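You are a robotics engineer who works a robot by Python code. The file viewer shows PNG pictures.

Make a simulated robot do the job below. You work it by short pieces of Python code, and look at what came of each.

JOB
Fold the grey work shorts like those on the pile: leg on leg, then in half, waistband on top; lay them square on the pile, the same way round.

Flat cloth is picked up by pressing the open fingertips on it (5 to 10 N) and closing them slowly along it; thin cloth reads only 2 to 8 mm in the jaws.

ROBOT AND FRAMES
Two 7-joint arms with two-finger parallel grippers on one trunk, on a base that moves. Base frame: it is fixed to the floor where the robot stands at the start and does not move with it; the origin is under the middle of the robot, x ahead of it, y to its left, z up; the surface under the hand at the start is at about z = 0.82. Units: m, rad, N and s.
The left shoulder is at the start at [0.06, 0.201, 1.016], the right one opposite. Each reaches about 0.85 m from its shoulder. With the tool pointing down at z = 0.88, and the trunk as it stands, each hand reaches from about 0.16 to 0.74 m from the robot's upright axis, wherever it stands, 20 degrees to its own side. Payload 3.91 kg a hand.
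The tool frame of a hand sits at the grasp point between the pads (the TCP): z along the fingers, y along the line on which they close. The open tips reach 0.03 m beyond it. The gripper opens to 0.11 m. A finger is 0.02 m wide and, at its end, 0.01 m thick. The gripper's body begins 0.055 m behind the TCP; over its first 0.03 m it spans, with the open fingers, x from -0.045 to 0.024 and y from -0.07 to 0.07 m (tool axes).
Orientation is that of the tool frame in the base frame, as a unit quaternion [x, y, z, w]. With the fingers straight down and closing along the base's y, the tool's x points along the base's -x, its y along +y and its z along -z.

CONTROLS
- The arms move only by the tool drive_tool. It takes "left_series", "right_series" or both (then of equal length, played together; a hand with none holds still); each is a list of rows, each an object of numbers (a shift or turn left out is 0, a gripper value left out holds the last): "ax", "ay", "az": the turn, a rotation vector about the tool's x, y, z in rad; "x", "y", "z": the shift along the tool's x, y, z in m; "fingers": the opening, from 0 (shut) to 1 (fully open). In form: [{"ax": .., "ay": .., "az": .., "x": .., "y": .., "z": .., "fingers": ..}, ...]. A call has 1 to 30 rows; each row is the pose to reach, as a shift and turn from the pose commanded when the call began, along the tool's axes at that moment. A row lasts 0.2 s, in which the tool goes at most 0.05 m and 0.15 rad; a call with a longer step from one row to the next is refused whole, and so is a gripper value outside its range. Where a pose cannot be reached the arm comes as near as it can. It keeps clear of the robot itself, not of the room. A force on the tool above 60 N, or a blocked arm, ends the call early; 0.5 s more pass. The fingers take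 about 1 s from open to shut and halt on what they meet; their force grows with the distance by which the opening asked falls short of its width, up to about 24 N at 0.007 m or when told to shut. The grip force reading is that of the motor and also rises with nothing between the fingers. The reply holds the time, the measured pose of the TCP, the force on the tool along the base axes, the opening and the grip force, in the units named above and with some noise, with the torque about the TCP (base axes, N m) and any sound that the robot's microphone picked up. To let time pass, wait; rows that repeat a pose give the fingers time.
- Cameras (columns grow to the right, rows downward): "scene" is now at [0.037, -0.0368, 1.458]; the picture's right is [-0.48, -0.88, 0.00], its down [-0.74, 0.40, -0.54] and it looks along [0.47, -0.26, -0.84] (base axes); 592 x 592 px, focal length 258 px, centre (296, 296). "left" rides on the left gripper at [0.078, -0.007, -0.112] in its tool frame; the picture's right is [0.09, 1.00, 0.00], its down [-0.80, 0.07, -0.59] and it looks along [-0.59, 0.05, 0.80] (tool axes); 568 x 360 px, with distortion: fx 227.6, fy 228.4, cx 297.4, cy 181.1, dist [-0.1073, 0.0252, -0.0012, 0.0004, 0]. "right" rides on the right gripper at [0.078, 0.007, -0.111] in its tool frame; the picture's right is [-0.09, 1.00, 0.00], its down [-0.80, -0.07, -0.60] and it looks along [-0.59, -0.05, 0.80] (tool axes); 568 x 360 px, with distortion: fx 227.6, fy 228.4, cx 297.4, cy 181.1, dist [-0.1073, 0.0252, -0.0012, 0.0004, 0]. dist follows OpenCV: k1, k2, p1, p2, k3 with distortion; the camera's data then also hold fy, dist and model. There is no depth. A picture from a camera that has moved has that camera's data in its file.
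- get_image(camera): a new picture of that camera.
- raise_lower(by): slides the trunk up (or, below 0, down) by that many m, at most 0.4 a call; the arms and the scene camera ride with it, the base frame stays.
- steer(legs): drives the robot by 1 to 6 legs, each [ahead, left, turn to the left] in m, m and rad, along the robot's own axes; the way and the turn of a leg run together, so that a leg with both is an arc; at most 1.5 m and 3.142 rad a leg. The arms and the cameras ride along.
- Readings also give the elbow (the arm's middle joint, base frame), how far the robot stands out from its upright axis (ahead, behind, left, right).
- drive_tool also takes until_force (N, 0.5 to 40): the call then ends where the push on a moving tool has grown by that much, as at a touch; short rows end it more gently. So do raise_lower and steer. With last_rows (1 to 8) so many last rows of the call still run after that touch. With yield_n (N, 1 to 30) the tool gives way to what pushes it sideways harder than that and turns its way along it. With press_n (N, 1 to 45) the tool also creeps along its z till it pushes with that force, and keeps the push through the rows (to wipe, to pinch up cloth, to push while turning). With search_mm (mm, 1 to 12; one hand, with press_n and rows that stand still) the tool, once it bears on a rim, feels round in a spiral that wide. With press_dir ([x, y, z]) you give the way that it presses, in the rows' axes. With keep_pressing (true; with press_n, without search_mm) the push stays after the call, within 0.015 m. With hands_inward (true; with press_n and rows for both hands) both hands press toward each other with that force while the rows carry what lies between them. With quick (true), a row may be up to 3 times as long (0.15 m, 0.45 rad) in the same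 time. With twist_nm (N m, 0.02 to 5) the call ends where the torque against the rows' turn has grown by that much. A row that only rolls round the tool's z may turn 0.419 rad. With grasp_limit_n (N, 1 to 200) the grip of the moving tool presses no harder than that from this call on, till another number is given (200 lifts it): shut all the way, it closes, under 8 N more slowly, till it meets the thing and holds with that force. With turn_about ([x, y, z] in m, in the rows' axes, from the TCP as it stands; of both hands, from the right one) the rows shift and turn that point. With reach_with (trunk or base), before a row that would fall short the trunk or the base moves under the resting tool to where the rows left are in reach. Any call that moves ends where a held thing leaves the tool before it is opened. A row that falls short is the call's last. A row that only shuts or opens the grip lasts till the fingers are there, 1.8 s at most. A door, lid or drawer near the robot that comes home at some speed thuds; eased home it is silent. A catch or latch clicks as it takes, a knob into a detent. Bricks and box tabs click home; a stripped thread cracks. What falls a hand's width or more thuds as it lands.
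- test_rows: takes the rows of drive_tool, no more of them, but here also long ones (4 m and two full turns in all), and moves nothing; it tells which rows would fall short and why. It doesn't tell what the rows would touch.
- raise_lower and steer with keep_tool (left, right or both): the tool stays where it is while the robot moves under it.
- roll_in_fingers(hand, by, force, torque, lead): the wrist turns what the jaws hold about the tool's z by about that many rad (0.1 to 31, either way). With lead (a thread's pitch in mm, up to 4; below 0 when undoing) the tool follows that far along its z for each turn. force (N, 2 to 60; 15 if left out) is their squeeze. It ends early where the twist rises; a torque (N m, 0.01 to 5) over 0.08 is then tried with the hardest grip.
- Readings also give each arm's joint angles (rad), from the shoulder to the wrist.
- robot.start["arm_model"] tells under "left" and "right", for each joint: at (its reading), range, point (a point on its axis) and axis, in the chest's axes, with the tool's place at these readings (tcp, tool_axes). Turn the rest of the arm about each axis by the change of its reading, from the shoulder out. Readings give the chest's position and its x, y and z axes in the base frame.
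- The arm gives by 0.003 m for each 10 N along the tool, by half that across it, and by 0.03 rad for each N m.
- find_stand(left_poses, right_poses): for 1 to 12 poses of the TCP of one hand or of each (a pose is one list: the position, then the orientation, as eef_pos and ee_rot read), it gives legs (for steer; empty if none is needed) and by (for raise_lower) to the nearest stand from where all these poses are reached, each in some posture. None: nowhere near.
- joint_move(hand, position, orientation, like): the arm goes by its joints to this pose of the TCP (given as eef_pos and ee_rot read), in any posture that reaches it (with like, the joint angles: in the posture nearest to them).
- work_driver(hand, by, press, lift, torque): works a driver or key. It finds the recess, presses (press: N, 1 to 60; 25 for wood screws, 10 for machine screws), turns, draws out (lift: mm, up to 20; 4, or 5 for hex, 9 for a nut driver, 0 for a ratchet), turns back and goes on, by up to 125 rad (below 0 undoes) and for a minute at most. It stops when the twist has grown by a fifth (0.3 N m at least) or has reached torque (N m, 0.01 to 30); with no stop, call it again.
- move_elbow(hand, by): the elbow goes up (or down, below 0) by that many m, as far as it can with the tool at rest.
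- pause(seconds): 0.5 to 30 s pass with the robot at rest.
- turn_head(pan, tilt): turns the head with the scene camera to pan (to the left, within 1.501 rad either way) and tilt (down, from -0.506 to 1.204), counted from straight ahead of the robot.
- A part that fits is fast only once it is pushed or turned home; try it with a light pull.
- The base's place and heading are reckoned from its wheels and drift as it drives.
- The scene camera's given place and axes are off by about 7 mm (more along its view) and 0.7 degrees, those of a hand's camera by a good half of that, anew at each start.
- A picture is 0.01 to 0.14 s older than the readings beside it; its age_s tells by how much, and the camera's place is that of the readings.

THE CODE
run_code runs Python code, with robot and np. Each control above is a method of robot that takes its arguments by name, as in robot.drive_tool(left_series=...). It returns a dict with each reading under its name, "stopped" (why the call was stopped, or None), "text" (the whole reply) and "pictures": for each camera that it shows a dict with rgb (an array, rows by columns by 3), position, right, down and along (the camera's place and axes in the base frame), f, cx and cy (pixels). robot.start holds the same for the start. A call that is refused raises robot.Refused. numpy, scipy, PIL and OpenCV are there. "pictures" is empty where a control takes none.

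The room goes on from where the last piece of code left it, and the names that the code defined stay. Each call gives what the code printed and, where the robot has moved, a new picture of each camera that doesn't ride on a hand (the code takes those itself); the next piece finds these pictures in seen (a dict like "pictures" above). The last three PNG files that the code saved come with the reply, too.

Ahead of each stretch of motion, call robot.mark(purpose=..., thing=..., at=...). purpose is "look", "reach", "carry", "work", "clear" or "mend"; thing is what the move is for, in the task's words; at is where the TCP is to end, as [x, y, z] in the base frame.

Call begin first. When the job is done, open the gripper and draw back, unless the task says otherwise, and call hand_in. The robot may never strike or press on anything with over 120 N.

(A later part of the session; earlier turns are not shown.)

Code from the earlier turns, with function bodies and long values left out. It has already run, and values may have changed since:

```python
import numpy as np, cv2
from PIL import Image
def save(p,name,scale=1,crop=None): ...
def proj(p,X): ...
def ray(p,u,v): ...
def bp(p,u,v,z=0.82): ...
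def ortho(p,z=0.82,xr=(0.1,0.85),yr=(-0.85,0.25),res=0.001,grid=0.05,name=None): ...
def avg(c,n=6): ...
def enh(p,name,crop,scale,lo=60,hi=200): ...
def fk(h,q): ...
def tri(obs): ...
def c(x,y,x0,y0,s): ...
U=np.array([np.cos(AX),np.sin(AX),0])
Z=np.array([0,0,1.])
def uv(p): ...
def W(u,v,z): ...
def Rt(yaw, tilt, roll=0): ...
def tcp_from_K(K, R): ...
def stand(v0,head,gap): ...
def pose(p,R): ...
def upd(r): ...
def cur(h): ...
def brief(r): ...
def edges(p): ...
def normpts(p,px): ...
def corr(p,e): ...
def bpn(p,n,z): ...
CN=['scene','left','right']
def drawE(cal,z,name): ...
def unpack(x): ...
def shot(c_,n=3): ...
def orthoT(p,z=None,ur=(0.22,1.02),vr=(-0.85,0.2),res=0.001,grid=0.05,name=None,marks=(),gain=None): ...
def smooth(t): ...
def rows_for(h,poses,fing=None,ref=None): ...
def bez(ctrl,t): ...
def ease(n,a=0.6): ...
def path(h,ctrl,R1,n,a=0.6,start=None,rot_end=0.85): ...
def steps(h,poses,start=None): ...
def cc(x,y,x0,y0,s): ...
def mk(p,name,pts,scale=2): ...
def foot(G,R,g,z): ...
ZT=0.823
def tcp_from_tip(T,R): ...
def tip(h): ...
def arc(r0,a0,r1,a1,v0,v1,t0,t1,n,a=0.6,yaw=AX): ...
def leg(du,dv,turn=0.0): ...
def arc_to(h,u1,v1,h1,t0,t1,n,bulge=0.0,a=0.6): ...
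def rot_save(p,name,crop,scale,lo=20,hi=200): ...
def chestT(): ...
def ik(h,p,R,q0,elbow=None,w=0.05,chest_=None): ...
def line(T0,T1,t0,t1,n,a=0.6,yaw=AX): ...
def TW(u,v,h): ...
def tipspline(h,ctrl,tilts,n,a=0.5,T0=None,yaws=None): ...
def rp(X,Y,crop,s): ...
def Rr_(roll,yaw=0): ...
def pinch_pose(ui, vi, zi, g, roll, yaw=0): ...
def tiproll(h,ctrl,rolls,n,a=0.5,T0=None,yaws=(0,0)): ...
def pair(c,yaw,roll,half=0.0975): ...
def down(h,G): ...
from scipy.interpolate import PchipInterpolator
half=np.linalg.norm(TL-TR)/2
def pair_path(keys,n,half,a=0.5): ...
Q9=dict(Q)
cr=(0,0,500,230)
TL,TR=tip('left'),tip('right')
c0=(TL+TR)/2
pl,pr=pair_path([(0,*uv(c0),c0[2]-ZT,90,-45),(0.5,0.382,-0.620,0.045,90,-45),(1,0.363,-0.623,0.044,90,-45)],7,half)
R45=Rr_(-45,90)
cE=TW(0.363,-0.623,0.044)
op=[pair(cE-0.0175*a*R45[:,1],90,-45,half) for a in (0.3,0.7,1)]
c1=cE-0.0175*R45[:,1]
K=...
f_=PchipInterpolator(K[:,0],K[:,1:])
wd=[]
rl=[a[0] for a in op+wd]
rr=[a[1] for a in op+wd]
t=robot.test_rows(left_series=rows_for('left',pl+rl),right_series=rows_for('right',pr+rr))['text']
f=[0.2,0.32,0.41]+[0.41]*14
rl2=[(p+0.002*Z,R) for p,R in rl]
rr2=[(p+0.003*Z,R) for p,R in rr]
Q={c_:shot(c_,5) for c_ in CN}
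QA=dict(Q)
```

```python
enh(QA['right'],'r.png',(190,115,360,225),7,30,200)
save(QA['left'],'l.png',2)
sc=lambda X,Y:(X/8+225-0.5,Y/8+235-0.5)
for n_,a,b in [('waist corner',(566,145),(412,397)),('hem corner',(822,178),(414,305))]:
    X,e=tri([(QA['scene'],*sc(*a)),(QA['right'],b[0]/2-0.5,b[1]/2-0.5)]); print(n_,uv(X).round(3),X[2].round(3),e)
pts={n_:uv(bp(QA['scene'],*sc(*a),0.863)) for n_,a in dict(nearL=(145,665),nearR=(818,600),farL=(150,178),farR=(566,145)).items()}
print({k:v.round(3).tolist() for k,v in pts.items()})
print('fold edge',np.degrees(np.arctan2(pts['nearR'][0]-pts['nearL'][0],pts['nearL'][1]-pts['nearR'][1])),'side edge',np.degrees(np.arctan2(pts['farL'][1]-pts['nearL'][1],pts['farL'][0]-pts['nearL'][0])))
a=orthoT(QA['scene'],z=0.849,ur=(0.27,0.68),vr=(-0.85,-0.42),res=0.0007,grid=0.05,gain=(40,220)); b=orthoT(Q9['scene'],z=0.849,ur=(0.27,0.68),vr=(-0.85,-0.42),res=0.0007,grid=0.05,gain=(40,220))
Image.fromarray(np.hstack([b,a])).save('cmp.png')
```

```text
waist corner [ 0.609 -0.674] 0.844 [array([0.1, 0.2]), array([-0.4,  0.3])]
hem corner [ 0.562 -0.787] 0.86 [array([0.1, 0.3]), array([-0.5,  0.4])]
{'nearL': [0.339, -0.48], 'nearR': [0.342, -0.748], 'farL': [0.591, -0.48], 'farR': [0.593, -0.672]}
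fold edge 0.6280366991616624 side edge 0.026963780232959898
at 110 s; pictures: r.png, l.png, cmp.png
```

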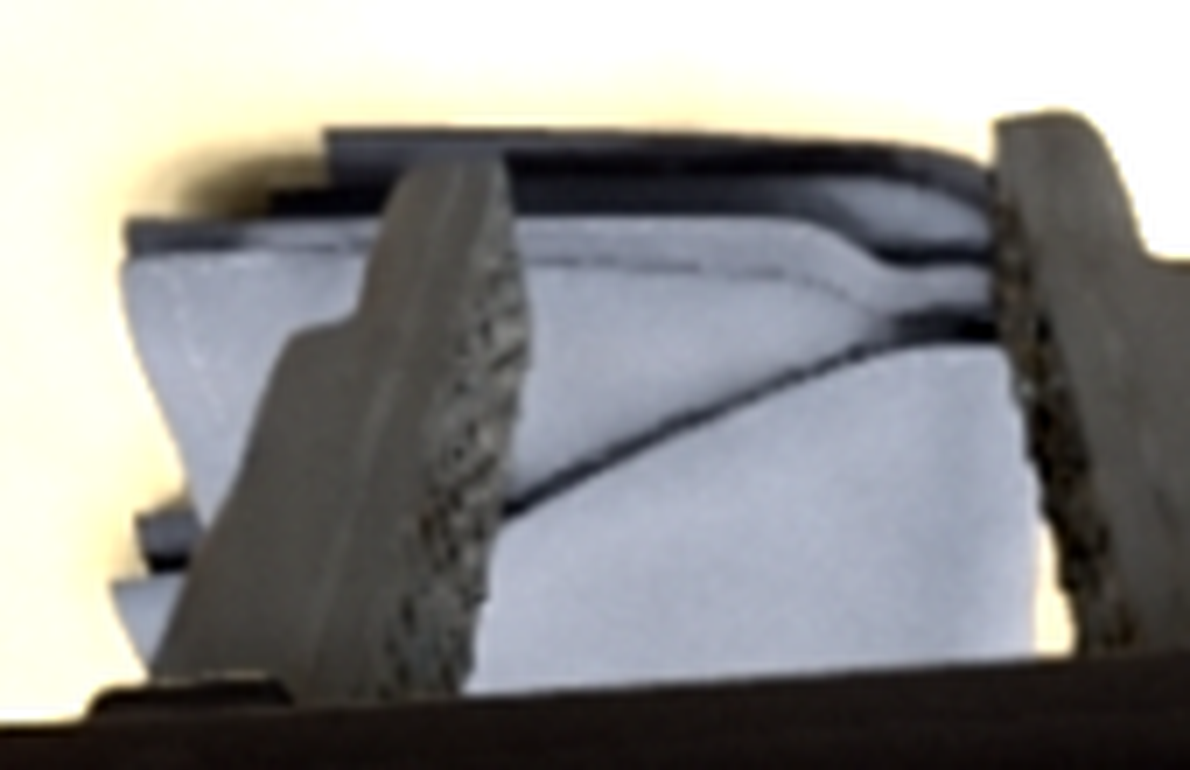

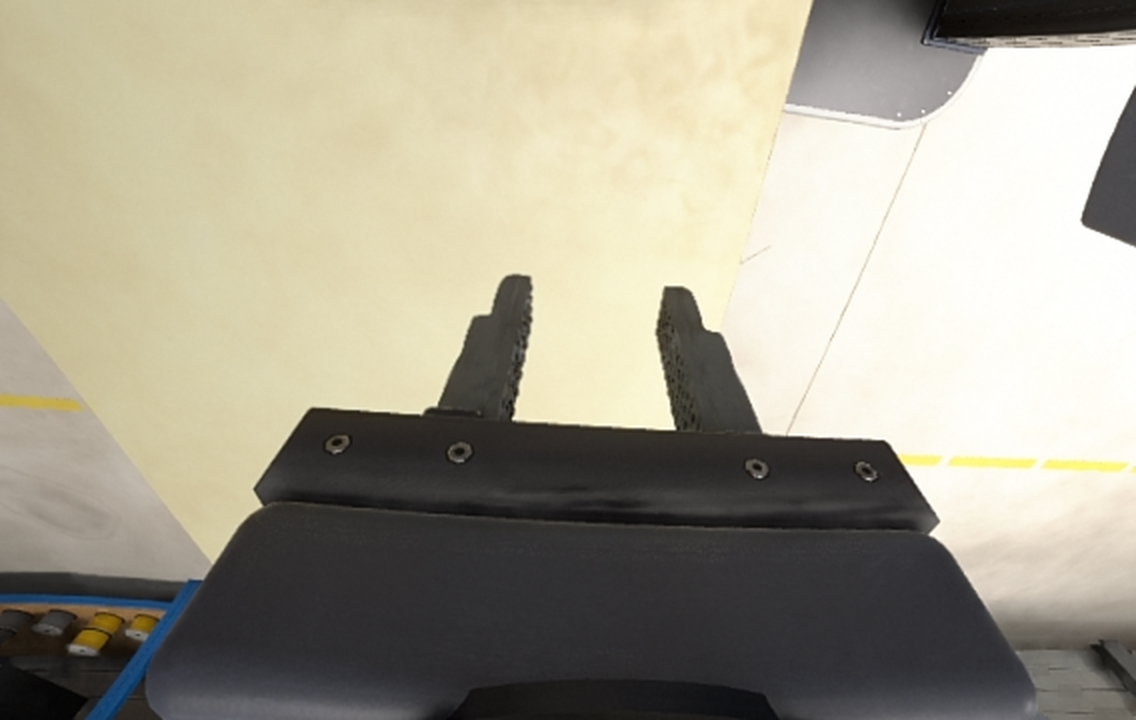

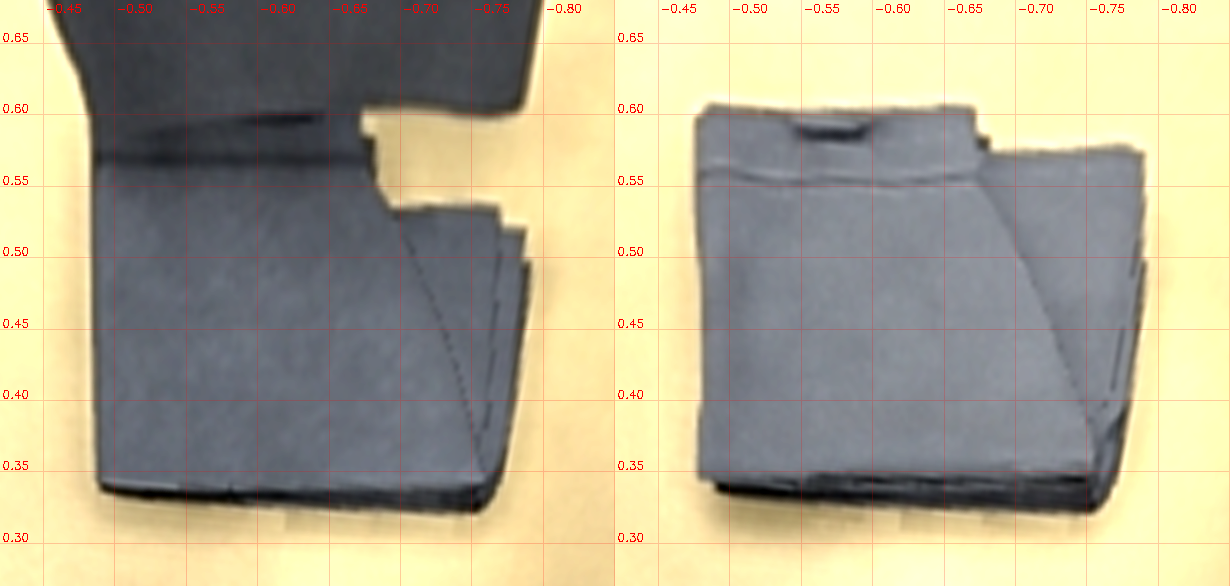

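```python
pl=path('left',[cur('left')[0]-0.08*U+0.03*Z],cur('left')[1],5); pr=path('right',[cur('right')[0]-0.08*U+0.03*Z],cur('right')[1],5)
f=[0.55,0.7,0.85,1,1]
robot.mark(purpose='clear',thing='folded grey work shorts on the pile',at=[float(a) for a in pr[-1][0]])
r=brief(robot.drive_tool(left_series=rows_for('left',pl,f),right_series=rows_for('right',pr,f)))
Q={c_:shot(c_,4) for c_ in ['scene','right']}
enh(Q['scene'],'s.png',(225,235,355,335),8,40,220); enh(Q['right'],'r.png',(120,110,350,230),5,30,200)
```

```text
t 111.9 stopped: None | base [-0.209, -0.5731, -0.193] chest [-0.203, -0.5709, 1.1411]
  left [ 0.2489 -0.4088  1.1143] uv [ 0.3205 -0.3555] F [-0.3, 0.2, -0.3] gap 0.1102 gf 0.1 q [-0.81, 0.347, -0.932, 1.822, -0.075, 1.079, 1.524]
  right [ 0.149  -0.9327  1.1156] uv [ 0.3196 -0.8888] F [0.2, -0.1, -0.1] gap 0.1102 gf 0.0 q [0.422, 0.232, 0.433, 1.791, -0.487, 1.185, -1.374]
   ["left joints allow a turn about the tool's z of: [4.712, -2.618]", "right joints allow a turn about the tool's z of: [4.538, -1.745]"]
at 112 s; pictures: scene, s.png, r.png
```

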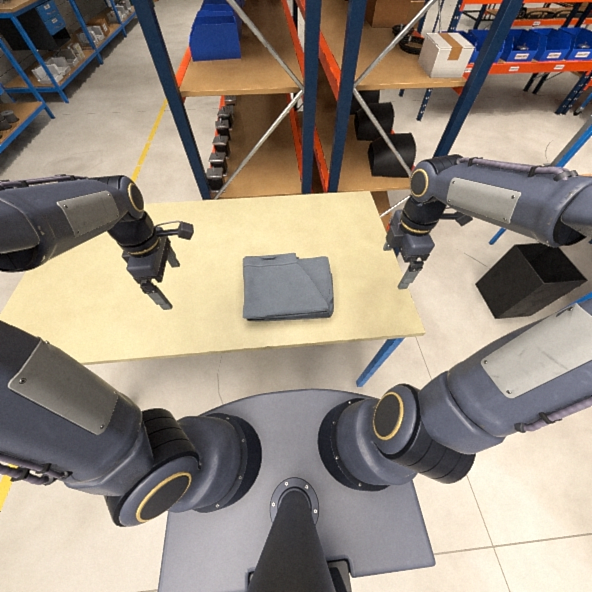

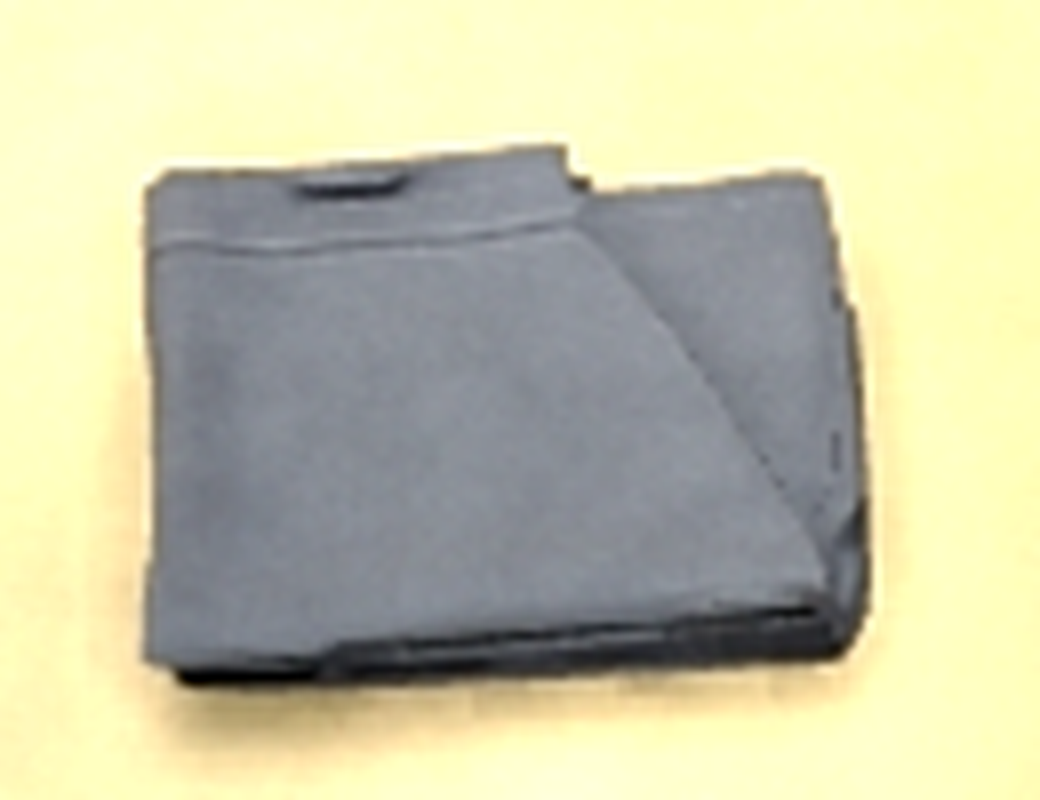

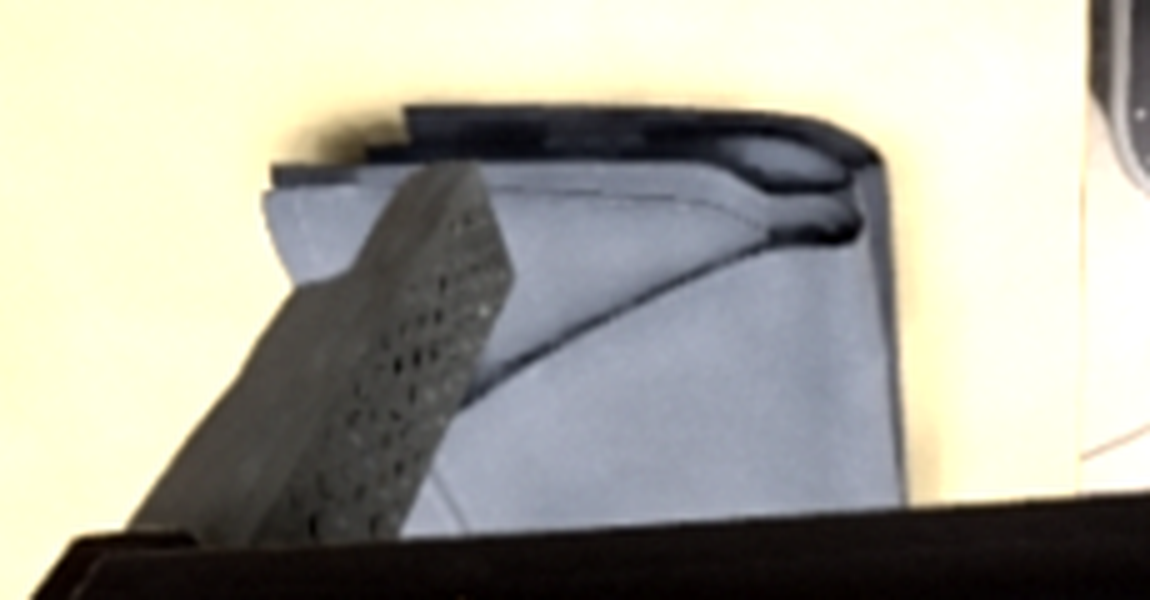

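Request:
hand_in()

```text
Handed in.
```

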